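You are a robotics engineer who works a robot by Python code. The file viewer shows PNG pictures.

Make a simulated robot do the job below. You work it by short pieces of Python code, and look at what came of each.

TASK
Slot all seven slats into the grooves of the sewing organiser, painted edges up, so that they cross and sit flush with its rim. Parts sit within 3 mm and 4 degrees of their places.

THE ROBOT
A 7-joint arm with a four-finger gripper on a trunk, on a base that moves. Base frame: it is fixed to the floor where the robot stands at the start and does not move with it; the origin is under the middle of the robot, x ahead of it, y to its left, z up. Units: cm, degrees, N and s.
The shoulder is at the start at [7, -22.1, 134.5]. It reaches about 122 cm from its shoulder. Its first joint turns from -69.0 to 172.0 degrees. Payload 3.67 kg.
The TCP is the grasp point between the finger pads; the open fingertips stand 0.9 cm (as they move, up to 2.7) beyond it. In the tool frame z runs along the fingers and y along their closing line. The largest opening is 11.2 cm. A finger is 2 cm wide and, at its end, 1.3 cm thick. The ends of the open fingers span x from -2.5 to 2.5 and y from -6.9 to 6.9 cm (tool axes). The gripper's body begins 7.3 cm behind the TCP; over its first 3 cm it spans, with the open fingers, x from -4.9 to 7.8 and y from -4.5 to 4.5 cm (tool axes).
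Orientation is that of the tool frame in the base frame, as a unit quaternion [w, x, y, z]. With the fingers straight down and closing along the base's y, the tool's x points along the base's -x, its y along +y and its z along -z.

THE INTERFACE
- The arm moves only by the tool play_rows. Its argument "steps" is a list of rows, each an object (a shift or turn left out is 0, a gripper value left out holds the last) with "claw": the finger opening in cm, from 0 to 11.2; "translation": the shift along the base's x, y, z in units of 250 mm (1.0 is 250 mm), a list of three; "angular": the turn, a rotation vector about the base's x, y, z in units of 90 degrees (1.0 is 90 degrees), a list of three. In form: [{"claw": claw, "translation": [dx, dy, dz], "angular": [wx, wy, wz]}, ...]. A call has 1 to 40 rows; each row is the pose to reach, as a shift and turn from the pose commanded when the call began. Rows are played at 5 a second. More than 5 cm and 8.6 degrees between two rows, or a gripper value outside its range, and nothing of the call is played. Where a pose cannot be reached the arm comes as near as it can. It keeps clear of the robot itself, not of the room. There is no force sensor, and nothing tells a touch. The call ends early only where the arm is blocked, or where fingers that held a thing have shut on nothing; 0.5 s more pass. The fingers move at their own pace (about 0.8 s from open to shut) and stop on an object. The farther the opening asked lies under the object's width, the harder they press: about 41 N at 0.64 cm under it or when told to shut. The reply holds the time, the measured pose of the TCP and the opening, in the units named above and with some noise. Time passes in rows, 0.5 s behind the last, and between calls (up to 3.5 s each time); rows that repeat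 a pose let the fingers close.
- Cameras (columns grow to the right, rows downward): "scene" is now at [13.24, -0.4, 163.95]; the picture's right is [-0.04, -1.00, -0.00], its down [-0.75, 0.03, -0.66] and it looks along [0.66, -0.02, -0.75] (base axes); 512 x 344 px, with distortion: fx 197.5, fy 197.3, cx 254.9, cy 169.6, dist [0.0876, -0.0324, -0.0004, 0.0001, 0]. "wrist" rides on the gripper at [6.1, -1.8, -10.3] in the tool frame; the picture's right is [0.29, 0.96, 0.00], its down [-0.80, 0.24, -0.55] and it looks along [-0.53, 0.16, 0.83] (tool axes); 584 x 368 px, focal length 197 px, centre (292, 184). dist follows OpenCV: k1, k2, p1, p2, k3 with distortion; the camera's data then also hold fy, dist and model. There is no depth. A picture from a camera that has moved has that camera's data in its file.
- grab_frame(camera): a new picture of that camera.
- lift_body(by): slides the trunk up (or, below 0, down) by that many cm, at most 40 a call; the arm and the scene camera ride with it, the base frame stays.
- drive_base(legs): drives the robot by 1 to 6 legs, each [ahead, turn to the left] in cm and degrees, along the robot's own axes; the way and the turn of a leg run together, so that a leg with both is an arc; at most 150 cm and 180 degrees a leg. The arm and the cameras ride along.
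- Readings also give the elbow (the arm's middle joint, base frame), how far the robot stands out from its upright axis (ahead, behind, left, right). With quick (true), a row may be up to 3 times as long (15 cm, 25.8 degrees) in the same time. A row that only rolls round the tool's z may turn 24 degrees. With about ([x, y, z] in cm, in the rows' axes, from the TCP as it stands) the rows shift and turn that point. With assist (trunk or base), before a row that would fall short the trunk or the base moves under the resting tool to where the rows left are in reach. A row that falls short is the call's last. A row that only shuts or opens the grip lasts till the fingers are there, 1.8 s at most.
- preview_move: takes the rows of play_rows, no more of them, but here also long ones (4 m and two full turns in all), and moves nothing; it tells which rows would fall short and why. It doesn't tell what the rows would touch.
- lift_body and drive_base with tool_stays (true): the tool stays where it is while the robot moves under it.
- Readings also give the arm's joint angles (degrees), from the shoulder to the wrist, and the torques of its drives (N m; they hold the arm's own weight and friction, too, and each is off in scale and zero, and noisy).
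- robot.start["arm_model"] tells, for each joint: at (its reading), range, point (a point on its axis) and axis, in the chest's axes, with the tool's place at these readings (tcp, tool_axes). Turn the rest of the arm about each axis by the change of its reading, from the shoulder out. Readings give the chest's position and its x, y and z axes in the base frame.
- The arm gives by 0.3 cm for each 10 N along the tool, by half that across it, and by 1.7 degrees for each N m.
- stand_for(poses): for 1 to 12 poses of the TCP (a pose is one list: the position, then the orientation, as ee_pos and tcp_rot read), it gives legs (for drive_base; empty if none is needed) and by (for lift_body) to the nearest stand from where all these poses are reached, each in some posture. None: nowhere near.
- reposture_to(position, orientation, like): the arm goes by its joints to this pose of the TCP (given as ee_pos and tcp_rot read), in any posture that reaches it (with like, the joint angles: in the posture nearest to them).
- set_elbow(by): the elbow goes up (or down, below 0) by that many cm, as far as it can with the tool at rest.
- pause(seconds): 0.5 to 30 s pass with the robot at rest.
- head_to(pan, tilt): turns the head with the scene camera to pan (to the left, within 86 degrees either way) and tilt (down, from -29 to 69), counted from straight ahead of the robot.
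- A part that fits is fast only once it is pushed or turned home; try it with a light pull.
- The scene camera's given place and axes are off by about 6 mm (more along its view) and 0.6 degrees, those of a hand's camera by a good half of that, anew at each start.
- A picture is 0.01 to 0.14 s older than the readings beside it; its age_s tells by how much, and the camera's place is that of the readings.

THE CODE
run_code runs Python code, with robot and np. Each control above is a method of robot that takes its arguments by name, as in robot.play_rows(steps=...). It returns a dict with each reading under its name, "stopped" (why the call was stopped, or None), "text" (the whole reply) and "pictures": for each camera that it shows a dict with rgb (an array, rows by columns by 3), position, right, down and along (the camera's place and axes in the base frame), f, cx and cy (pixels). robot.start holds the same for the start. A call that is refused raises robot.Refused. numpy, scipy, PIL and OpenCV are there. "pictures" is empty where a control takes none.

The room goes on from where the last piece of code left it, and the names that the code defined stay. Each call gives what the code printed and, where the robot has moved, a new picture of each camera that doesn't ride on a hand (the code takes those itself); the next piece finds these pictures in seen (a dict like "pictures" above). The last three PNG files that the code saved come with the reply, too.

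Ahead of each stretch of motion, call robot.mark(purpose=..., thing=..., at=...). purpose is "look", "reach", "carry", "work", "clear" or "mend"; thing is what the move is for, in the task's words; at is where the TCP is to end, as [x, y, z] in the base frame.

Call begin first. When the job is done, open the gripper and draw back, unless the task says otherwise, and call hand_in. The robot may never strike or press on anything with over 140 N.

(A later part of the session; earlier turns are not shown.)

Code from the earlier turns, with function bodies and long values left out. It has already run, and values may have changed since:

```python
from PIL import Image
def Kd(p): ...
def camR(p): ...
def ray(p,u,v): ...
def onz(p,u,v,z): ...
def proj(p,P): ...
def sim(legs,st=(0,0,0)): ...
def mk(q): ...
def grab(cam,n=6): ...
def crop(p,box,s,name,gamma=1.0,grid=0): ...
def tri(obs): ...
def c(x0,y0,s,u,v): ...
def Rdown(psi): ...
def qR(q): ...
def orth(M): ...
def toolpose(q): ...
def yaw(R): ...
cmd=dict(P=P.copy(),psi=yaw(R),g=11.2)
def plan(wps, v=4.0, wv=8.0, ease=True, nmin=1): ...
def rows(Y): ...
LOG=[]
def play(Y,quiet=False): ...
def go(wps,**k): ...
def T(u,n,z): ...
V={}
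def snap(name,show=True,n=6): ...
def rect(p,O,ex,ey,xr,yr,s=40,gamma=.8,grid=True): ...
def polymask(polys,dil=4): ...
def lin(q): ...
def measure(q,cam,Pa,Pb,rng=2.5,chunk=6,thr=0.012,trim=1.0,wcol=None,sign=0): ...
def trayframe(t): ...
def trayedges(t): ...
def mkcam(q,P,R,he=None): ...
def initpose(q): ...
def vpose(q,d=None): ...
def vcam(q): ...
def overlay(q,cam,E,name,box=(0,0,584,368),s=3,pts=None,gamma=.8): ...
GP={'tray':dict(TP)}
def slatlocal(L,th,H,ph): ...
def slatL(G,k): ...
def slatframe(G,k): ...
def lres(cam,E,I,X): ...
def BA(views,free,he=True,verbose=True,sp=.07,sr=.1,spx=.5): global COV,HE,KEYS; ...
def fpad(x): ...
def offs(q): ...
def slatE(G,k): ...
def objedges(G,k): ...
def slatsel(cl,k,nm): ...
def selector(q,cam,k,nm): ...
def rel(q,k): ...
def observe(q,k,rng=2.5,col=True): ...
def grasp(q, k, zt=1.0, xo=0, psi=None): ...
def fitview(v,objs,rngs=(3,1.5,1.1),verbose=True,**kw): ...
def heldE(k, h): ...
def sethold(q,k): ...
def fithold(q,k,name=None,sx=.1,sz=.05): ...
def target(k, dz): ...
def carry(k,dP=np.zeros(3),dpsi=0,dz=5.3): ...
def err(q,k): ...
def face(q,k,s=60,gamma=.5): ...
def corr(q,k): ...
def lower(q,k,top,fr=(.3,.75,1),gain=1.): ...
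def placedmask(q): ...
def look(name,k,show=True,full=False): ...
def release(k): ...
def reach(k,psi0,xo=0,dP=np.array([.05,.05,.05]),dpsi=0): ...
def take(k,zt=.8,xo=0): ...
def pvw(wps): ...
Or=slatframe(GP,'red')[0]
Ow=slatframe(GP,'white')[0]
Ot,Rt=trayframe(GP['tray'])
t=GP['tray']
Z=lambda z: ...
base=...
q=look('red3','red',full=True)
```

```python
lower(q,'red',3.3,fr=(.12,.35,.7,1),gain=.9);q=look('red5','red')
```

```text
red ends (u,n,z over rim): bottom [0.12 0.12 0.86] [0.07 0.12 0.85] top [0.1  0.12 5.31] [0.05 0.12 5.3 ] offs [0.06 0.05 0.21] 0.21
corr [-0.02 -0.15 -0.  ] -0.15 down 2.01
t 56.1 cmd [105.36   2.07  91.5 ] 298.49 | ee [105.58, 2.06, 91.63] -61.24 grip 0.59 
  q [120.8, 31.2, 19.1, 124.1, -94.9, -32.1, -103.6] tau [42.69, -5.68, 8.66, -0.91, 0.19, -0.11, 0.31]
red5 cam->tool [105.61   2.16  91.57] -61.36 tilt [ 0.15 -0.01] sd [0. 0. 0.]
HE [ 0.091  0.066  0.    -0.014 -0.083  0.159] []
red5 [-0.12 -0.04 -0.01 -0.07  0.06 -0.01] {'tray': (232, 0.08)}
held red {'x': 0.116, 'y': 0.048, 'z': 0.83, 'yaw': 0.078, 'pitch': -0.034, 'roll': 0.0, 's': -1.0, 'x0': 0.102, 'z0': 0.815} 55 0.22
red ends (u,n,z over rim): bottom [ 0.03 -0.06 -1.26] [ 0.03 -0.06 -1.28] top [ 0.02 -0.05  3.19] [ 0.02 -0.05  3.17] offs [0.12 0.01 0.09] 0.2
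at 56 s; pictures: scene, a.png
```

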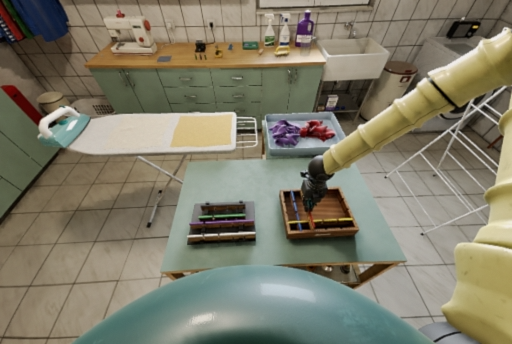

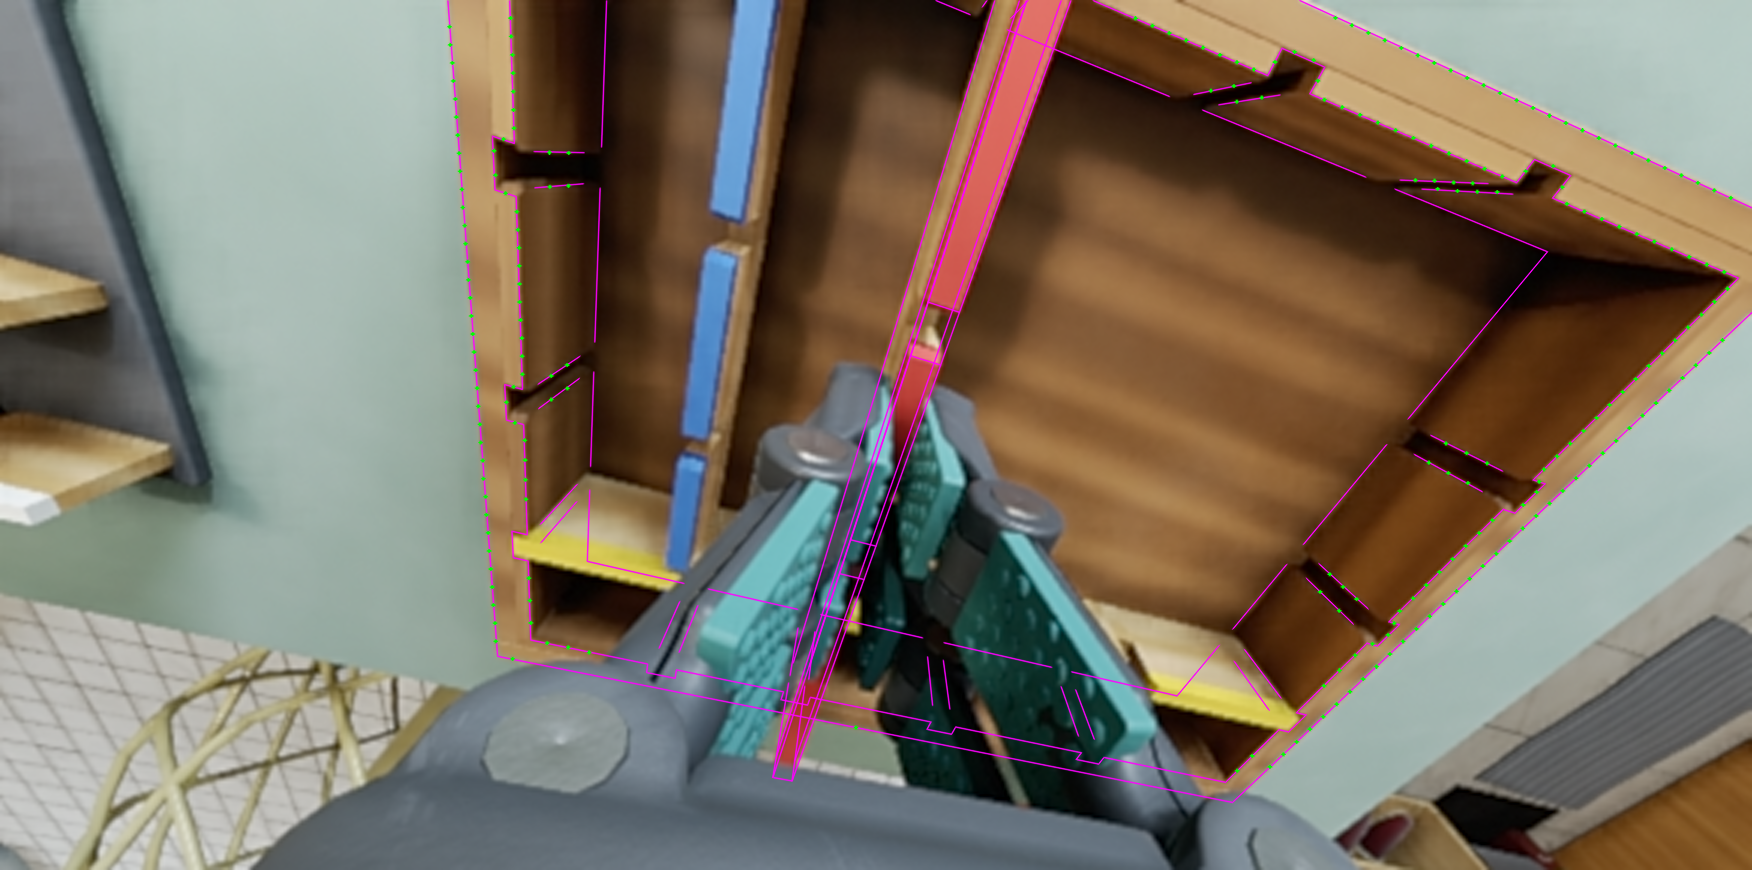

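```python
lower(q,'red',-.22,fr=(.15,.35,.6,.85,1),gain=1);q=look('red6','red')
Ow=slatframe(GP,'white')[0];Ot,Rt=trayframe(GP['tray']);t=GP['tray']
for a,b in((387,208.6),(207,28.6),(207,388.6)): print(a,b,pvw([(cmd['P']+Z(4),cmd['psi'],1.4),(Ow+Z(4),a,1.4),(Ow+Z(.8),a,1.4),(Ow+Z(7),a,1.4),(Ot+Rt[:,1]*t['n1']+Z(6),b,1.4),(Ot+Rt[:,1]*t['n1']+Z(.8),b,1.4)]))
```

```text
red ends (u,n,z over rim): bottom [ 0.03 -0.06 -1.26] [ 0.03 -0.06 -1.28] top [ 0.02 -0.05  3.19] [ 0.02 -0.05  3.17] offs [0.12 0.01 0.09] 0.2
corr [-0.05  0.04 -0.  ] 0.0 down 3.4
t 57.3 cmd [105.31   2.1   88.1 ] 298.49 | ee [105.51, 2.23, 88.39] -61.24 grip 0.59 
  q [116.9, 30.7, 19.3, 122.4, -99.3, -31.1, -100.3] tau [38.42, -5.26, 5.35, 1.08, 1.17, 0.13, -0.1]
red6 cam->tool [105.57   2.2   88.37] -61.26 tilt [0.11 0.03] sd [0. 0. 0.]
HE [ 0.091  0.066  0.    -0.014 -0.083  0.159] []
red6 [-0.11 -0.08 -0.   -0.08  0.06  0.01] {'tray': (205, 0.1)}
held red {'x': 0.103, 'y': 0.057, 'z': 0.834, 'yaw': 0.071, 'pitch': -0.027, 'roll': 0.0, 's': -1.0, 'x0': 0.102, 'z0': 0.815} 54 0.3
red ends (u,n,z over rim): bottom [ 0.01  0.04 -4.48] [-0.01  0.04 -4.49] top [ 0.01  0.04 -0.03] [-0.01  0.04 -0.04] offs [0.12 0.03 0.28] 0.27
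387 208.6 every row is in reach
207 28.6 every row is in reach
207 388.6 every row is in reach
at 57 s; pictures: scene, a.png
```

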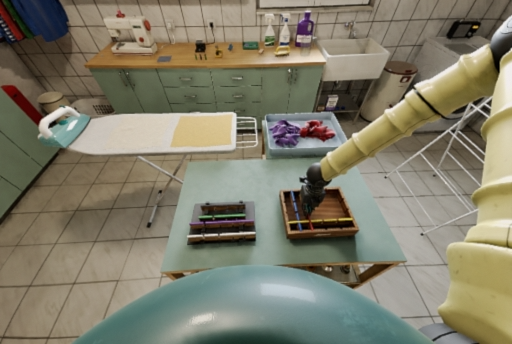

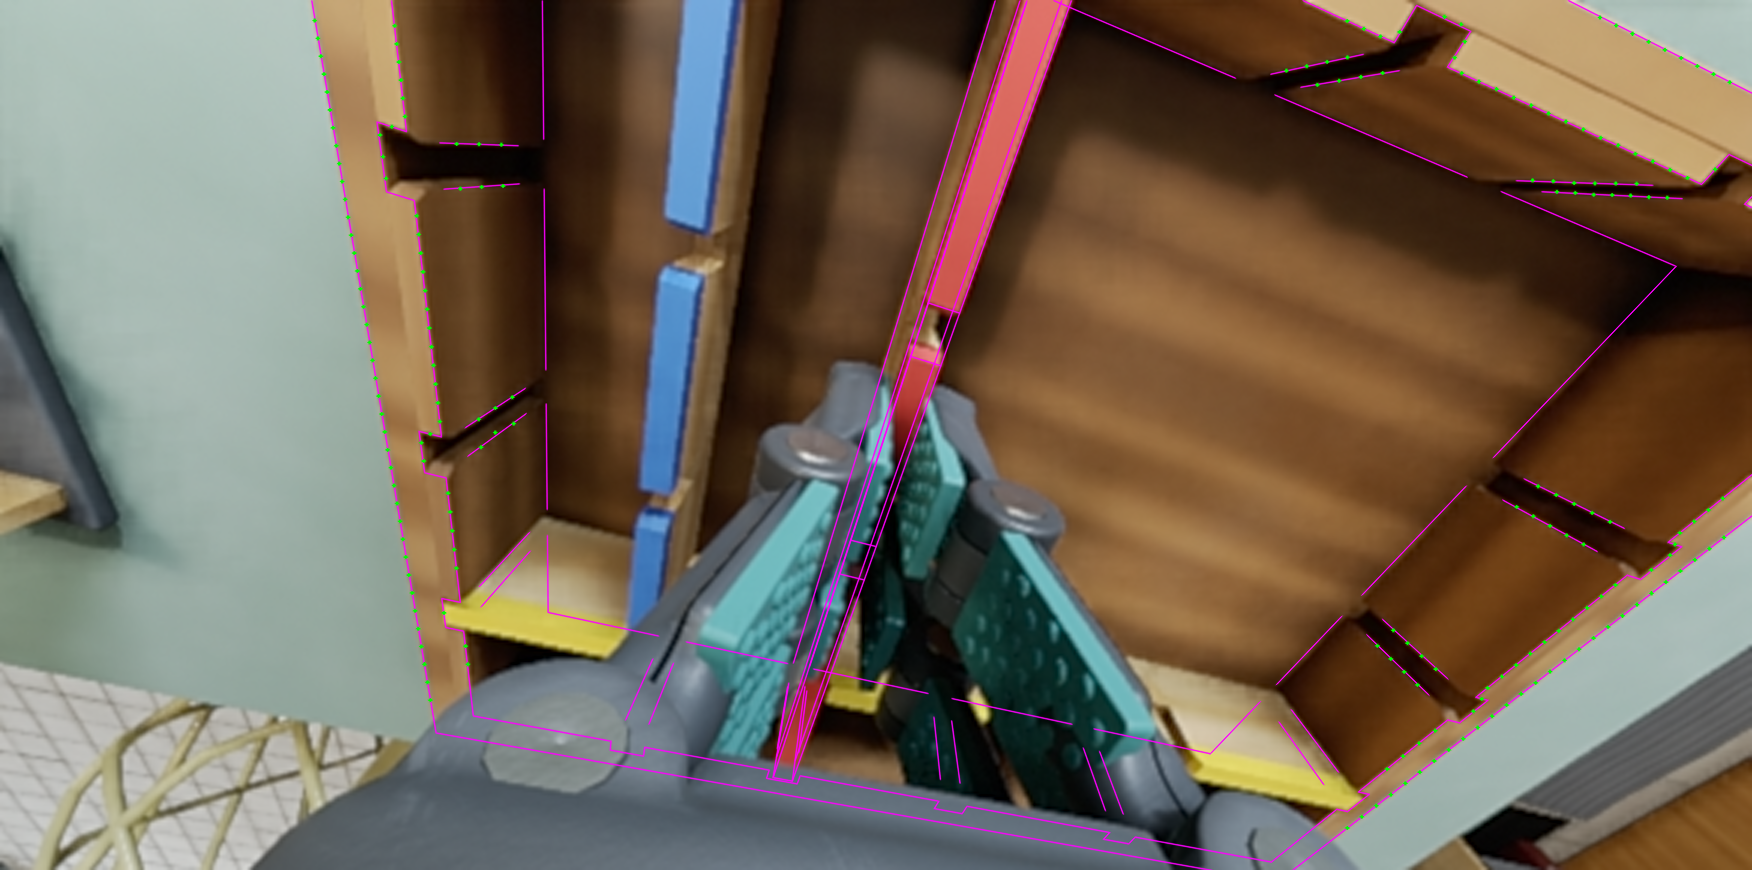

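```python
release('red');q=reach('white',360,dP=np.array([.05,.1,-.05]),dpsi=.15)
```

```text
14 every row is in reach
t 62.6 cmd [132.91  27.04  90.96] 387.04 | ee [133.23, 26.86, 90.91] 27.29 grip 1.42 
  q [112.7, -4.9, 41.9, 120.1, -92.2, -36.1, -154.7] tau [43.8, 8.43, 9.42, -0.35, 0.31, -0.16, 0.43]
white1 cam->tool [133.15  26.93  90.87] 27.16 tilt [0.13 0.28] sd [0. 0. 0.]
HE [ 0.091  0.066  0.    -0.014 -0.083  0.159] []
white1 [-0.14  0.07  0.01 -0.09  0.01  0.01] {'black': (74, 0.25), 'green': (62, 0.1), 'purple': (58, 0.11), 'white': (50, 0.07)}
HE [ 0.08  0.04 -0.   -0.02 -0.09  0.19] [-0.07  0.04  0.02 -0.05  0.01  0.01]
white in tool: centre [-0.04  -0.211  3.706] axis [1.     0.0012 0.0027] tool tilt [ 0.16 -0.1 ] offs (array([ 0.216 , -0.0962, -0.0489]), np.float64(0.198147272920437))
at 63 s; pictures: scene, a.png
```

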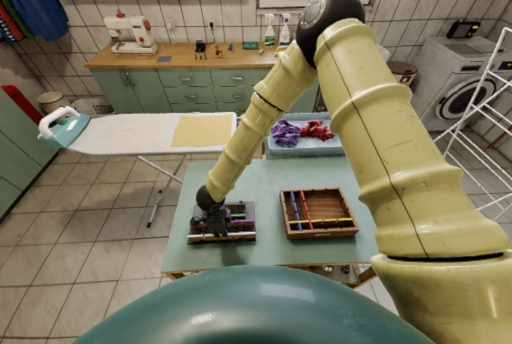

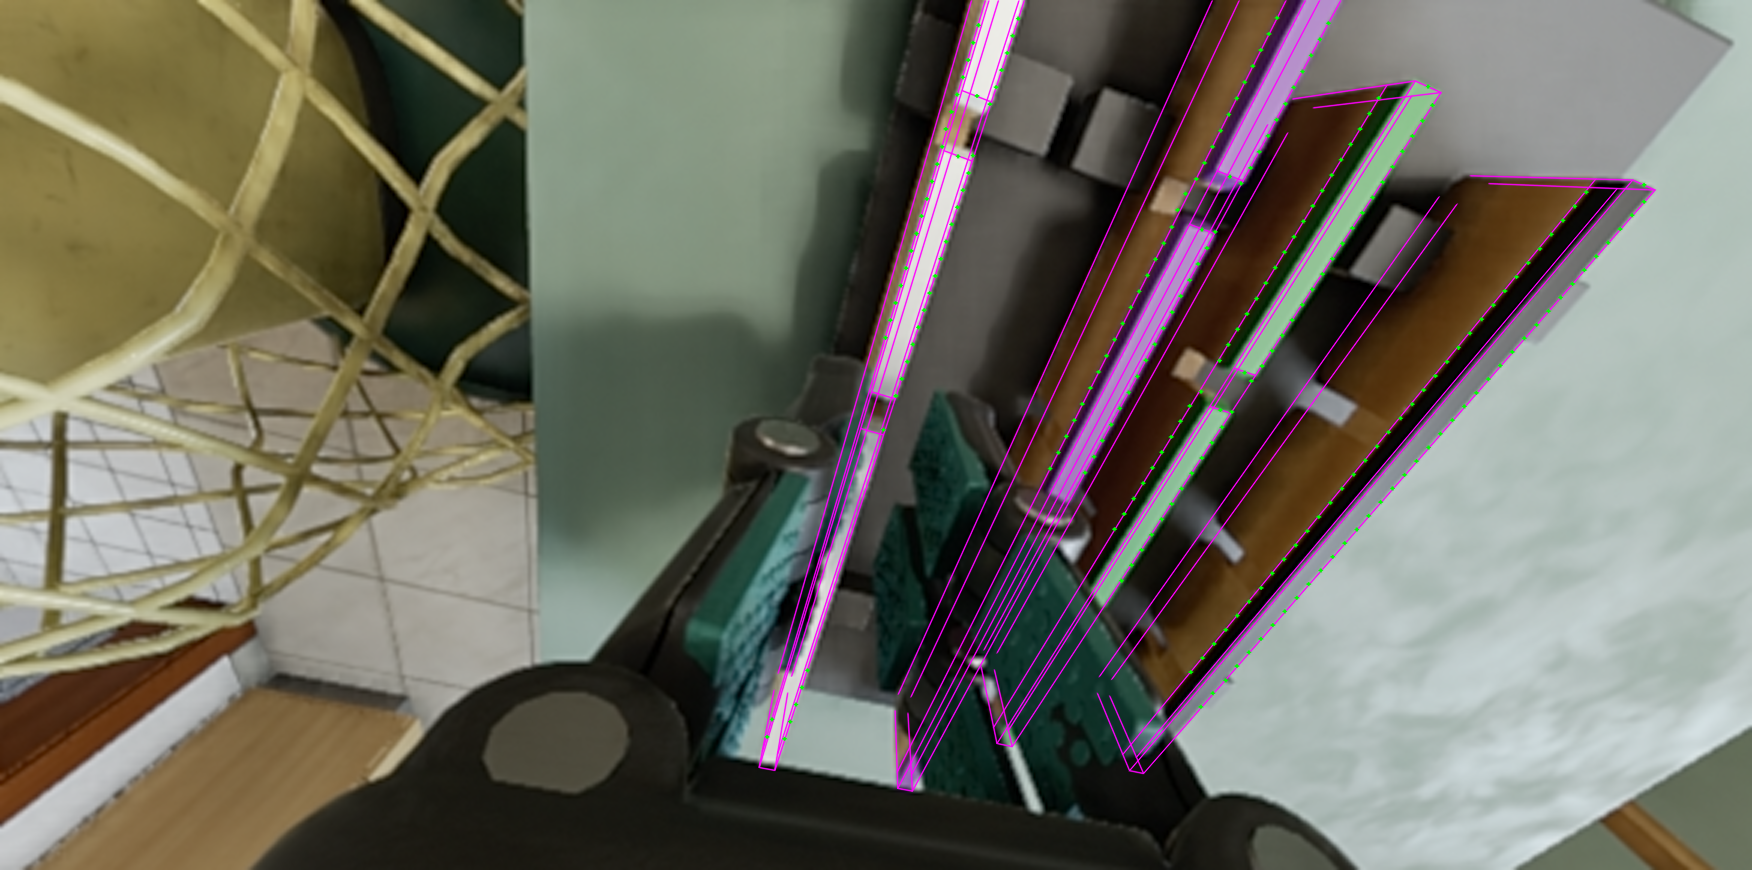

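```python
q=take('white');print(target('white',5.1))
carry('white',np.array([.03,-.1,.05]),0,dz=5.1);q=look('white3','white',full=True)
```

```text
correction [-0.13  0.18 -2.91] -0.07
t 64.4 cmd [132.78  27.22  88.05] 386.97 | ee [133.1, 27.03, 88.16] 26.71 grip 0.59 
  q [110.1, -6.1, 40.1, 118.9, -95.9, -35.3, -151.5] tau [44.79, 7.83, 9.54, -0.08, 0.53, -0.21, 0.41]
white2 cam->tool [132.94  27.38  87.98] 26.7 tilt [0.12 0.22] sd [0. 0. 0.]
HE [ 0.08   0.045 -0.    -0.025 -0.093  0.191] []
white2 [-0.12 -0.01  0.01 -0.04  0.08  0.06] {'black': (77, 0.23), 'green': (80, 0.05), 'purple': (68, 0.08)}
white in tool: centre [0.048 0.107 0.881] axis [ 1.     -0.007   0.0025] tool tilt [ 0.14 -0.1 ] offs (array([ 0.1239, -0.0244,  0.0324]), np.float64(-0.20282768562321962))
held white {'x': 0.038, 'y': 0.025, 'z': 0.897, 'yaw': -0.015, 'pitch': -0.02, 'roll': 0.0, 's': 1.0, 'x0': 0.048, 'z0': 0.881} 52 0.18
(array([101.1398,   1.164 ,  93.5807]), np.float64(208.57091823410053))
psi 386.9720593886277 -> 208.57091823410053
28 every row is in reach
t 70.4 cmd [101.11   1.26  93.53] 208.57 | ee [101.39, 1.33, 93.43] -151.51 grip 0.59 
  q [123.8, 38.6, 17.9, 126.1, -95.5, -35.9, -18.7] tau [39.66, -7.8, 8.11, -0.53, 0.24, -0.2, 0.27]
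white3 cam->tool [101.39   1.29  93.36] -151.38 tilt [ 0.15 -0.3 ] sd [0. 0. 0.]
HE [ 0.08   0.045 -0.    -0.025 -0.093  0.191] []
white3 [-0.07 -0.02  0.06 -0.01 -0.03  0.18] {'tray': (150, 0.11)}
tray {'cx': 101.77, 'cy': -0.04, 'a': 28.57, 'z': 87.57, 'L': 28.14, 'W': 21.13, 'wall': 1.06, 'gd': 0.42, 'mw': 0.95, 'gw': 0.69, 'fl': 4.48, 'u0': 8.82, 'u1': 4.21, 'u2': -1.19, 'u3': -7.19, 'n0': -3.81, 'n1': 1.38, 'n2': 5.79} HE [ 0.08  0.05 -0.   -0.02 -0.1   0.18] [-0.05 -0.01  0.05 -0.01 -0.01  0.15]
held white {'x': 0.04, 'y': 0.014, 'z': 0.864, 'yaw': -0.064, 'pitch': 0.022, 'roll': 0.0, 's': 1.0, 'x0': 0.048, 'z0': 0.881} 53 0.21
white ends (u,n,z over rim): bottom [0.22 0.02 0.56] [ 0.22 -0.07  0.56] top [0.22 0.05 5.01] [ 0.22 -0.04  5.01] offs [ 0.23  0.03 -0.09] 0.13
at 70 s; pictures: scene, b.png, a.png
```

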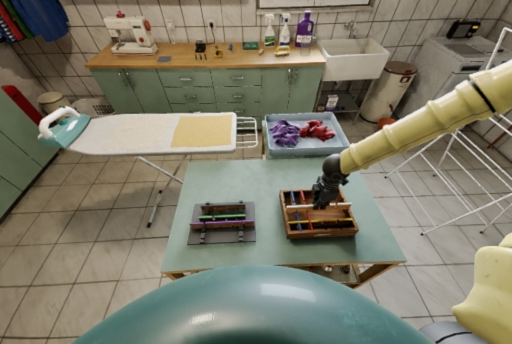

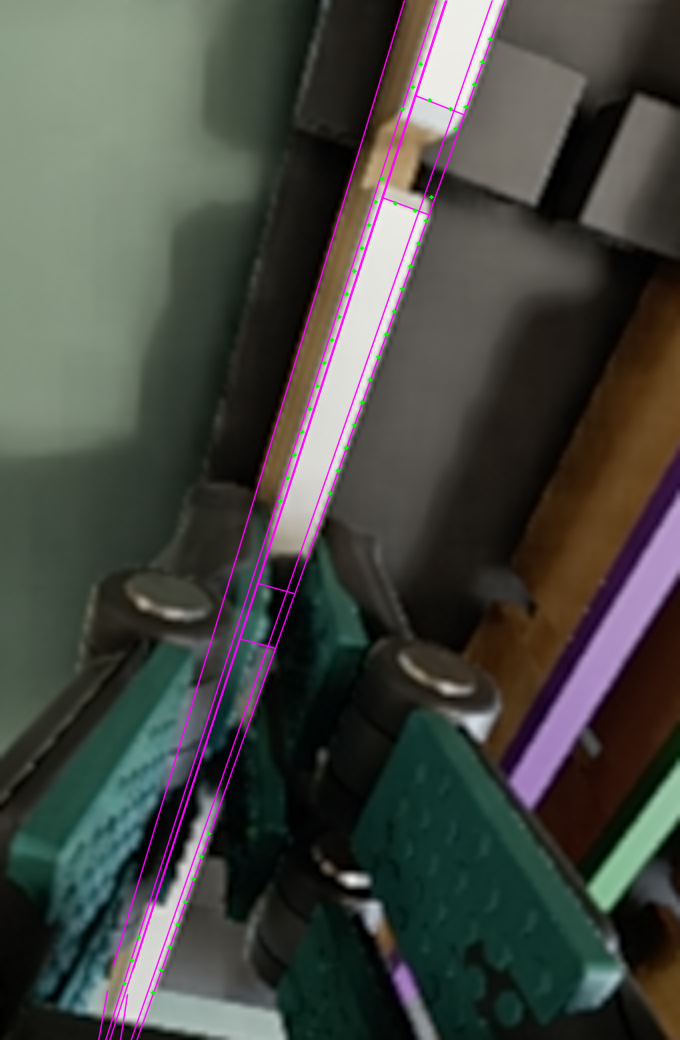

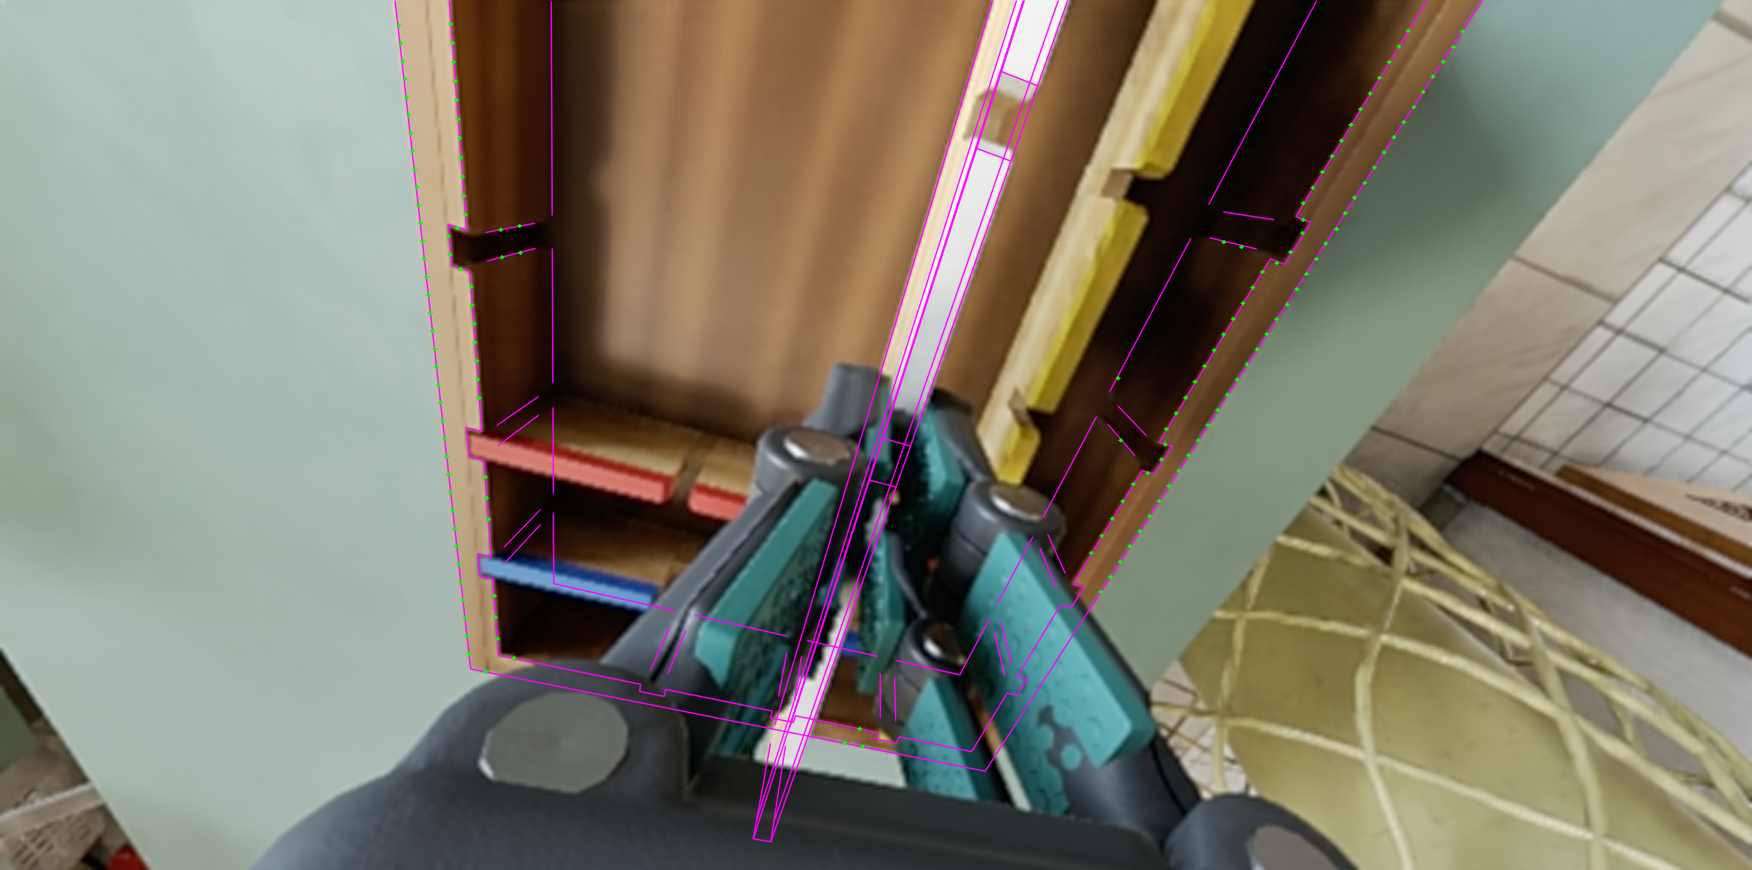

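```python
lower(q,'white',3.3,fr=(.08,.25,.6,1),gain=.95);q=look('white5','white')
```

```text
white ends (u,n,z over rim): bottom [0.22 0.02 0.56] [ 0.22 -0.07  0.56] top [0.22 0.05 5.01] [ 0.22 -0.04  5.01] offs [ 0.23  0.03 -0.09] 0.13
corr [-0.21 -0.09 -0.  ] -0.2 down 1.71
t 71.6 cmd [100.91   1.18  91.82] 208.38 | ee [101.07, 1.19, 91.81] -151.4 grip 0.59 
  q [121.9, 38.2, 17.7, 125.2, -97.2, -34.9, -17.6] tau [41.7, -7.01, 7.5, -0.31, 0.25, -0.39, 0.37]
white5 cam->tool [101.05   1.25  91.78] -151.41 tilt [ 0.24 -0.07] sd [0. 0. 0.]
HE [ 0.085  0.047 -0.    -0.024 -0.096  0.178] []
white5 [ 0.04 -0.09 -0.01 -0.03 -0.04  0.  ] {'tray': (156, 0.1)}
held white {'x': 0.04, 'y': 0.017, 'z': 0.864, 'yaw': -0.081, 'pitch': 0.023, 'roll': 0.0, 's': 1.0, 'x0': 0.048, 'z0': 0.881} 53 0.25
white ends (u,n,z over rim): bottom [-0.06 -0.01 -1.08] [-0.06 -0.06 -1.12] top [-0.06  0.    3.37] [-0.06 -0.05  3.33] offs [ 0.18 -0.05 -0.04] 0.21
at 72 s; pictures: scene, a.png
```

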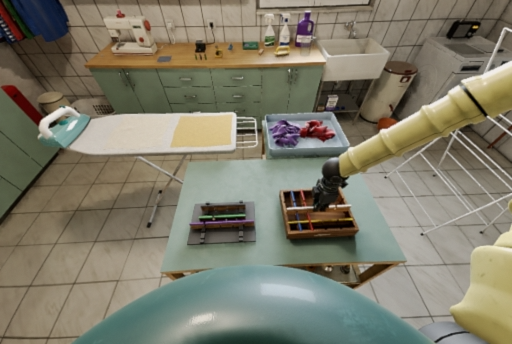

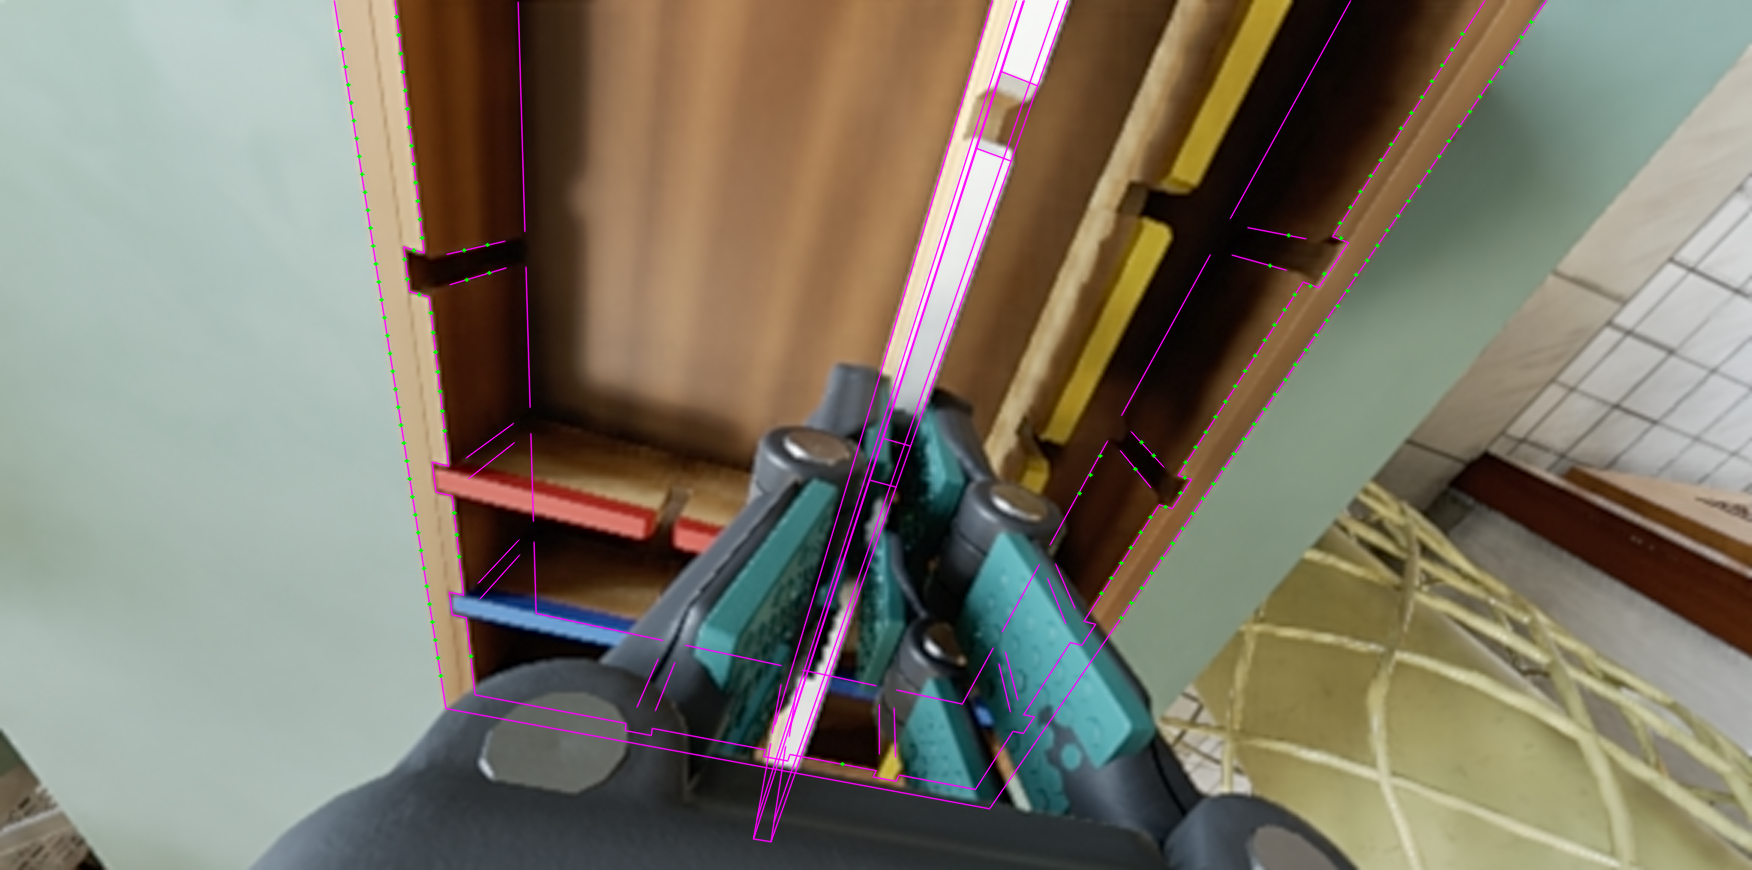

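```python
lower(q,'white',-.22,fr=(.15,.35,.6,.85,1),gain=.8);q=look('white6','white');print(LOG[-1][1]['elbow'],LOG[-1][1]['stands out'])
```

```text
white ends (u,n,z over rim): bottom [-0.06 -0.01 -1.08] [-0.06 -0.06 -1.12] top [-0.06  0.    3.37] [-0.06 -0.05  3.33] offs [ 0.18 -0.05 -0.04] 0.21
corr [ 0.03  0.06 -0.  ] -0.11 down 3.57
t 72.9 cmd [100.94   1.23  88.25] 208.3 | ee [101.11, 1.17, 88.48] -151.51 grip 0.59 
  q [117.7, 37.5, 18.2, 123.4, -101.6, -33.8, -14.1] tau [36.86, -6.29, 4.84, 1.89, 1.0, -0.31, 0.59]
white6 cam->tool [101.14   1.34  88.46] -151.47 tilt [ 0.07 -0.27] sd [0. 0. 0.]
HE [ 0.085  0.047 -0.    -0.024 -0.096  0.178] []
white6 [-0.06 -0.02 -0.02 -0.06 -0.04 -0.01] {'tray': (191, 0.08)}
held white {'x': 0.037, 'y': 0.02, 'z': 0.861, 'yaw': -0.16, 'pitch': 0.027, 'roll': 0.0, 's': 1.0, 'x0': 0.048, 'z0': 0.881} 53 0.3
white ends (u,n,z over rim): bottom [-0.06  0.09 -4.46] [-0.06  0.04 -4.4 ] top [-0.05  0.11 -0.01] [-0.05  0.06  0.05] offs [0.12 0.   0.2 ] 0.21
[74.81, -1.48, 150.66] [60.4, 28.0, 30.0, 62.4]
at 73 s; pictures: scene, a.png
```

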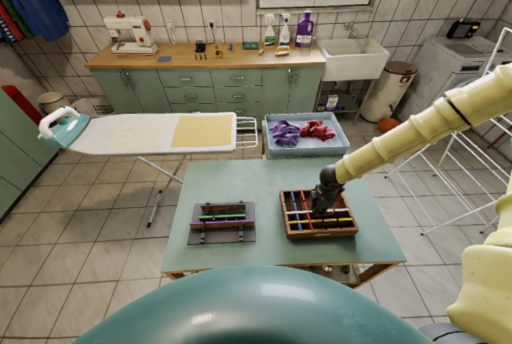

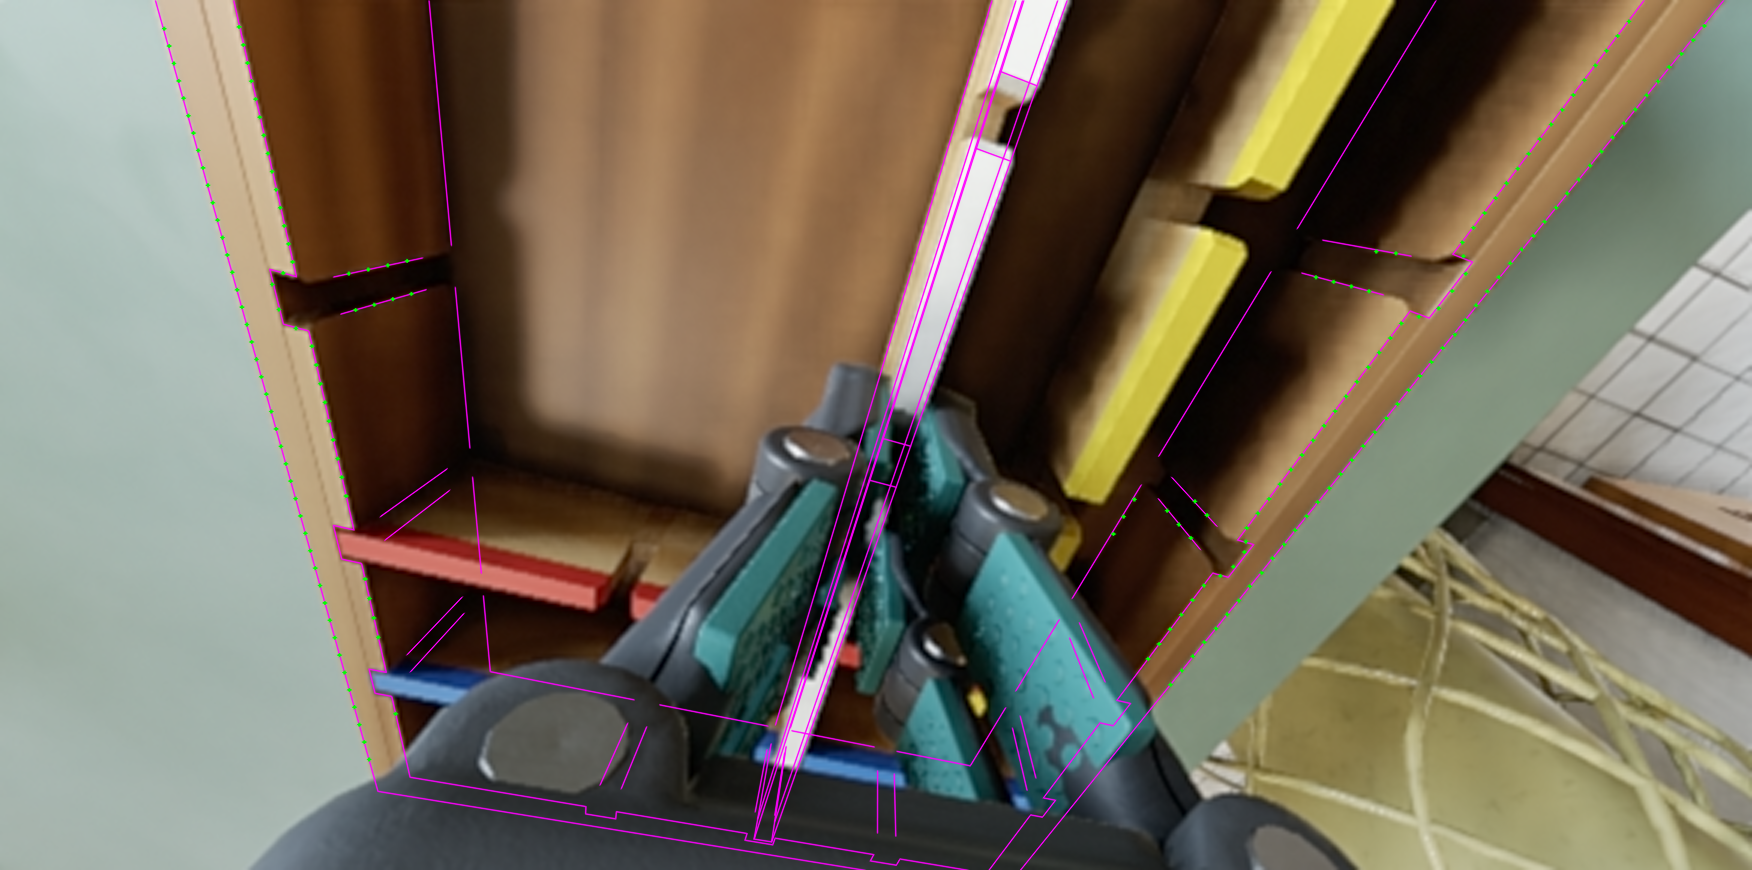

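```python
release('white');q=reach('green',180,xo=2.0,dP=np.array([.05,.1,-.05]),dpsi=.15)
```

```text
14 every row is in reach
t 77.8 cmd [138.73  20.95  90.95] 206.98 | ee [139.0, 21.04, 91.03] -152.93 grip 1.4 
  q [107.7, -0.8, 46.1, 109.8, -84.9, -43.4, 10.9] tau [48.47, 6.71, 10.91, -1.16, 0.36, -0.2, 0.49]
green1 cam->tool [138.91  20.96  91.06] -152.98 tilt [-0.13 -0.  ] sd [0. 0. 0.]
HE [ 0.085  0.047 -0.    -0.024 -0.096  0.178] []
green1 [ 0.08  0.08 -0.06  0.02 -0.02  0.08] {'black': (60, 0.07), 'green': (57, 0.1), 'purple': (39, 0.06)}
HE [ 0.08  0.05 -0.   -0.03 -0.1   0.18] [ 0.01  0.03 -0.05  0.03 -0.02  0.07]
green in tool: centre [2.157 0.098 3.786] axis [-1.      0.0001 -0.0016] tool tilt [0.09 0.  ] offs (array([0.2391, 0.0812, 0.0432]), np.float64(0.1279507849910715))
at 78 s; pictures: scene, a.png
```

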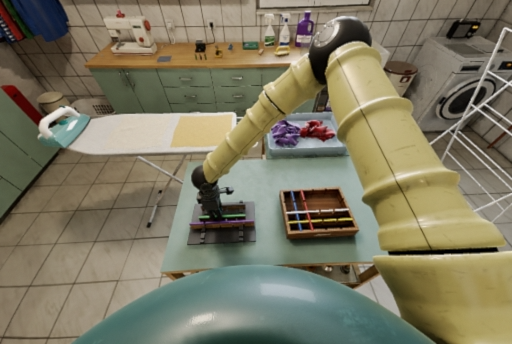

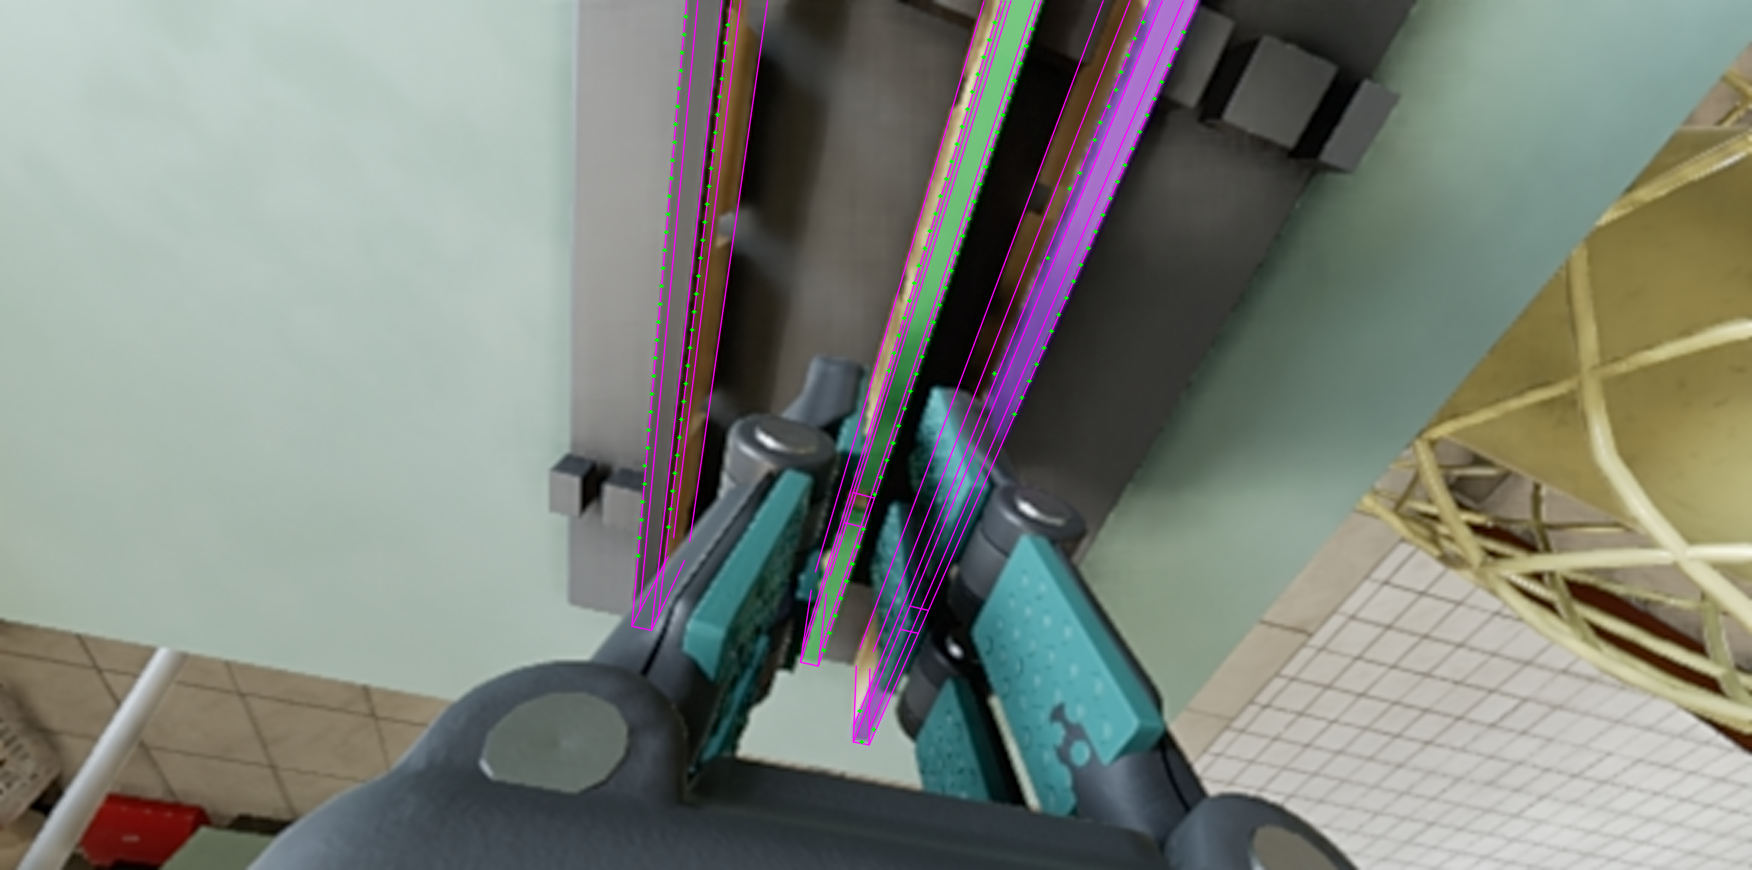

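```python
q=take('green',xo=2.0)
O,R=slatframe(GP,'green');ims=[]
for v in('green1','green2','white1','red1'): ims.append(rect(vcam(V[v]),O+Z(-3.3),-R[:,0],R[:,1],(-14,14),(-10,10),28,.5))
Image.fromarray(np.vstack([np.hstack(ims[:2]),np.hstack(ims[2:])])).save('a.png')
```

```text
correction [-0.19  0.01 -2.98] 0.01
t 79.6 cmd [138.54  20.97  87.97] 206.99 | ee [138.64, 20.95, 88.09] -153.07 grip 0.6 
  q [105.4, -1.6, 44.3, 108.5, -87.3, -41.9, 12.1] tau [48.06, 5.29, 10.79, -1.41, 0.21, -0.19, 0.47]
green2 cam->tool [138.65  20.9   87.99] -153.05 tilt [ 0.06 -0.01] sd [0. 0. 0.]
HE [ 0.083  0.047 -0.    -0.03  -0.098  0.18 ] []
green2 [ 0.01 -0.03 -0.04 -0.    0.    0.12] {'black': (68, 0.11), 'purple': (52, 0.08)}
green in tool: centre [1.829 0.082 0.787] axis [-1.      0.0009  0.0005] tool tilt [-0.03  0.04] offs (array([ 0.1251, -0.0724,  0.0315]), np.float64(0.07439157625486814))
held green {'x': 1.874, 'y': -0.003, 'z': 0.786, 'yaw': 0.093, 'pitch': 0.057, 'roll': 0.0, 's': -1.0, 'x0': 1.829, 'z0': 0.787} 53 0.14
at 80 s; pictures: scene, b.png, a.png
```

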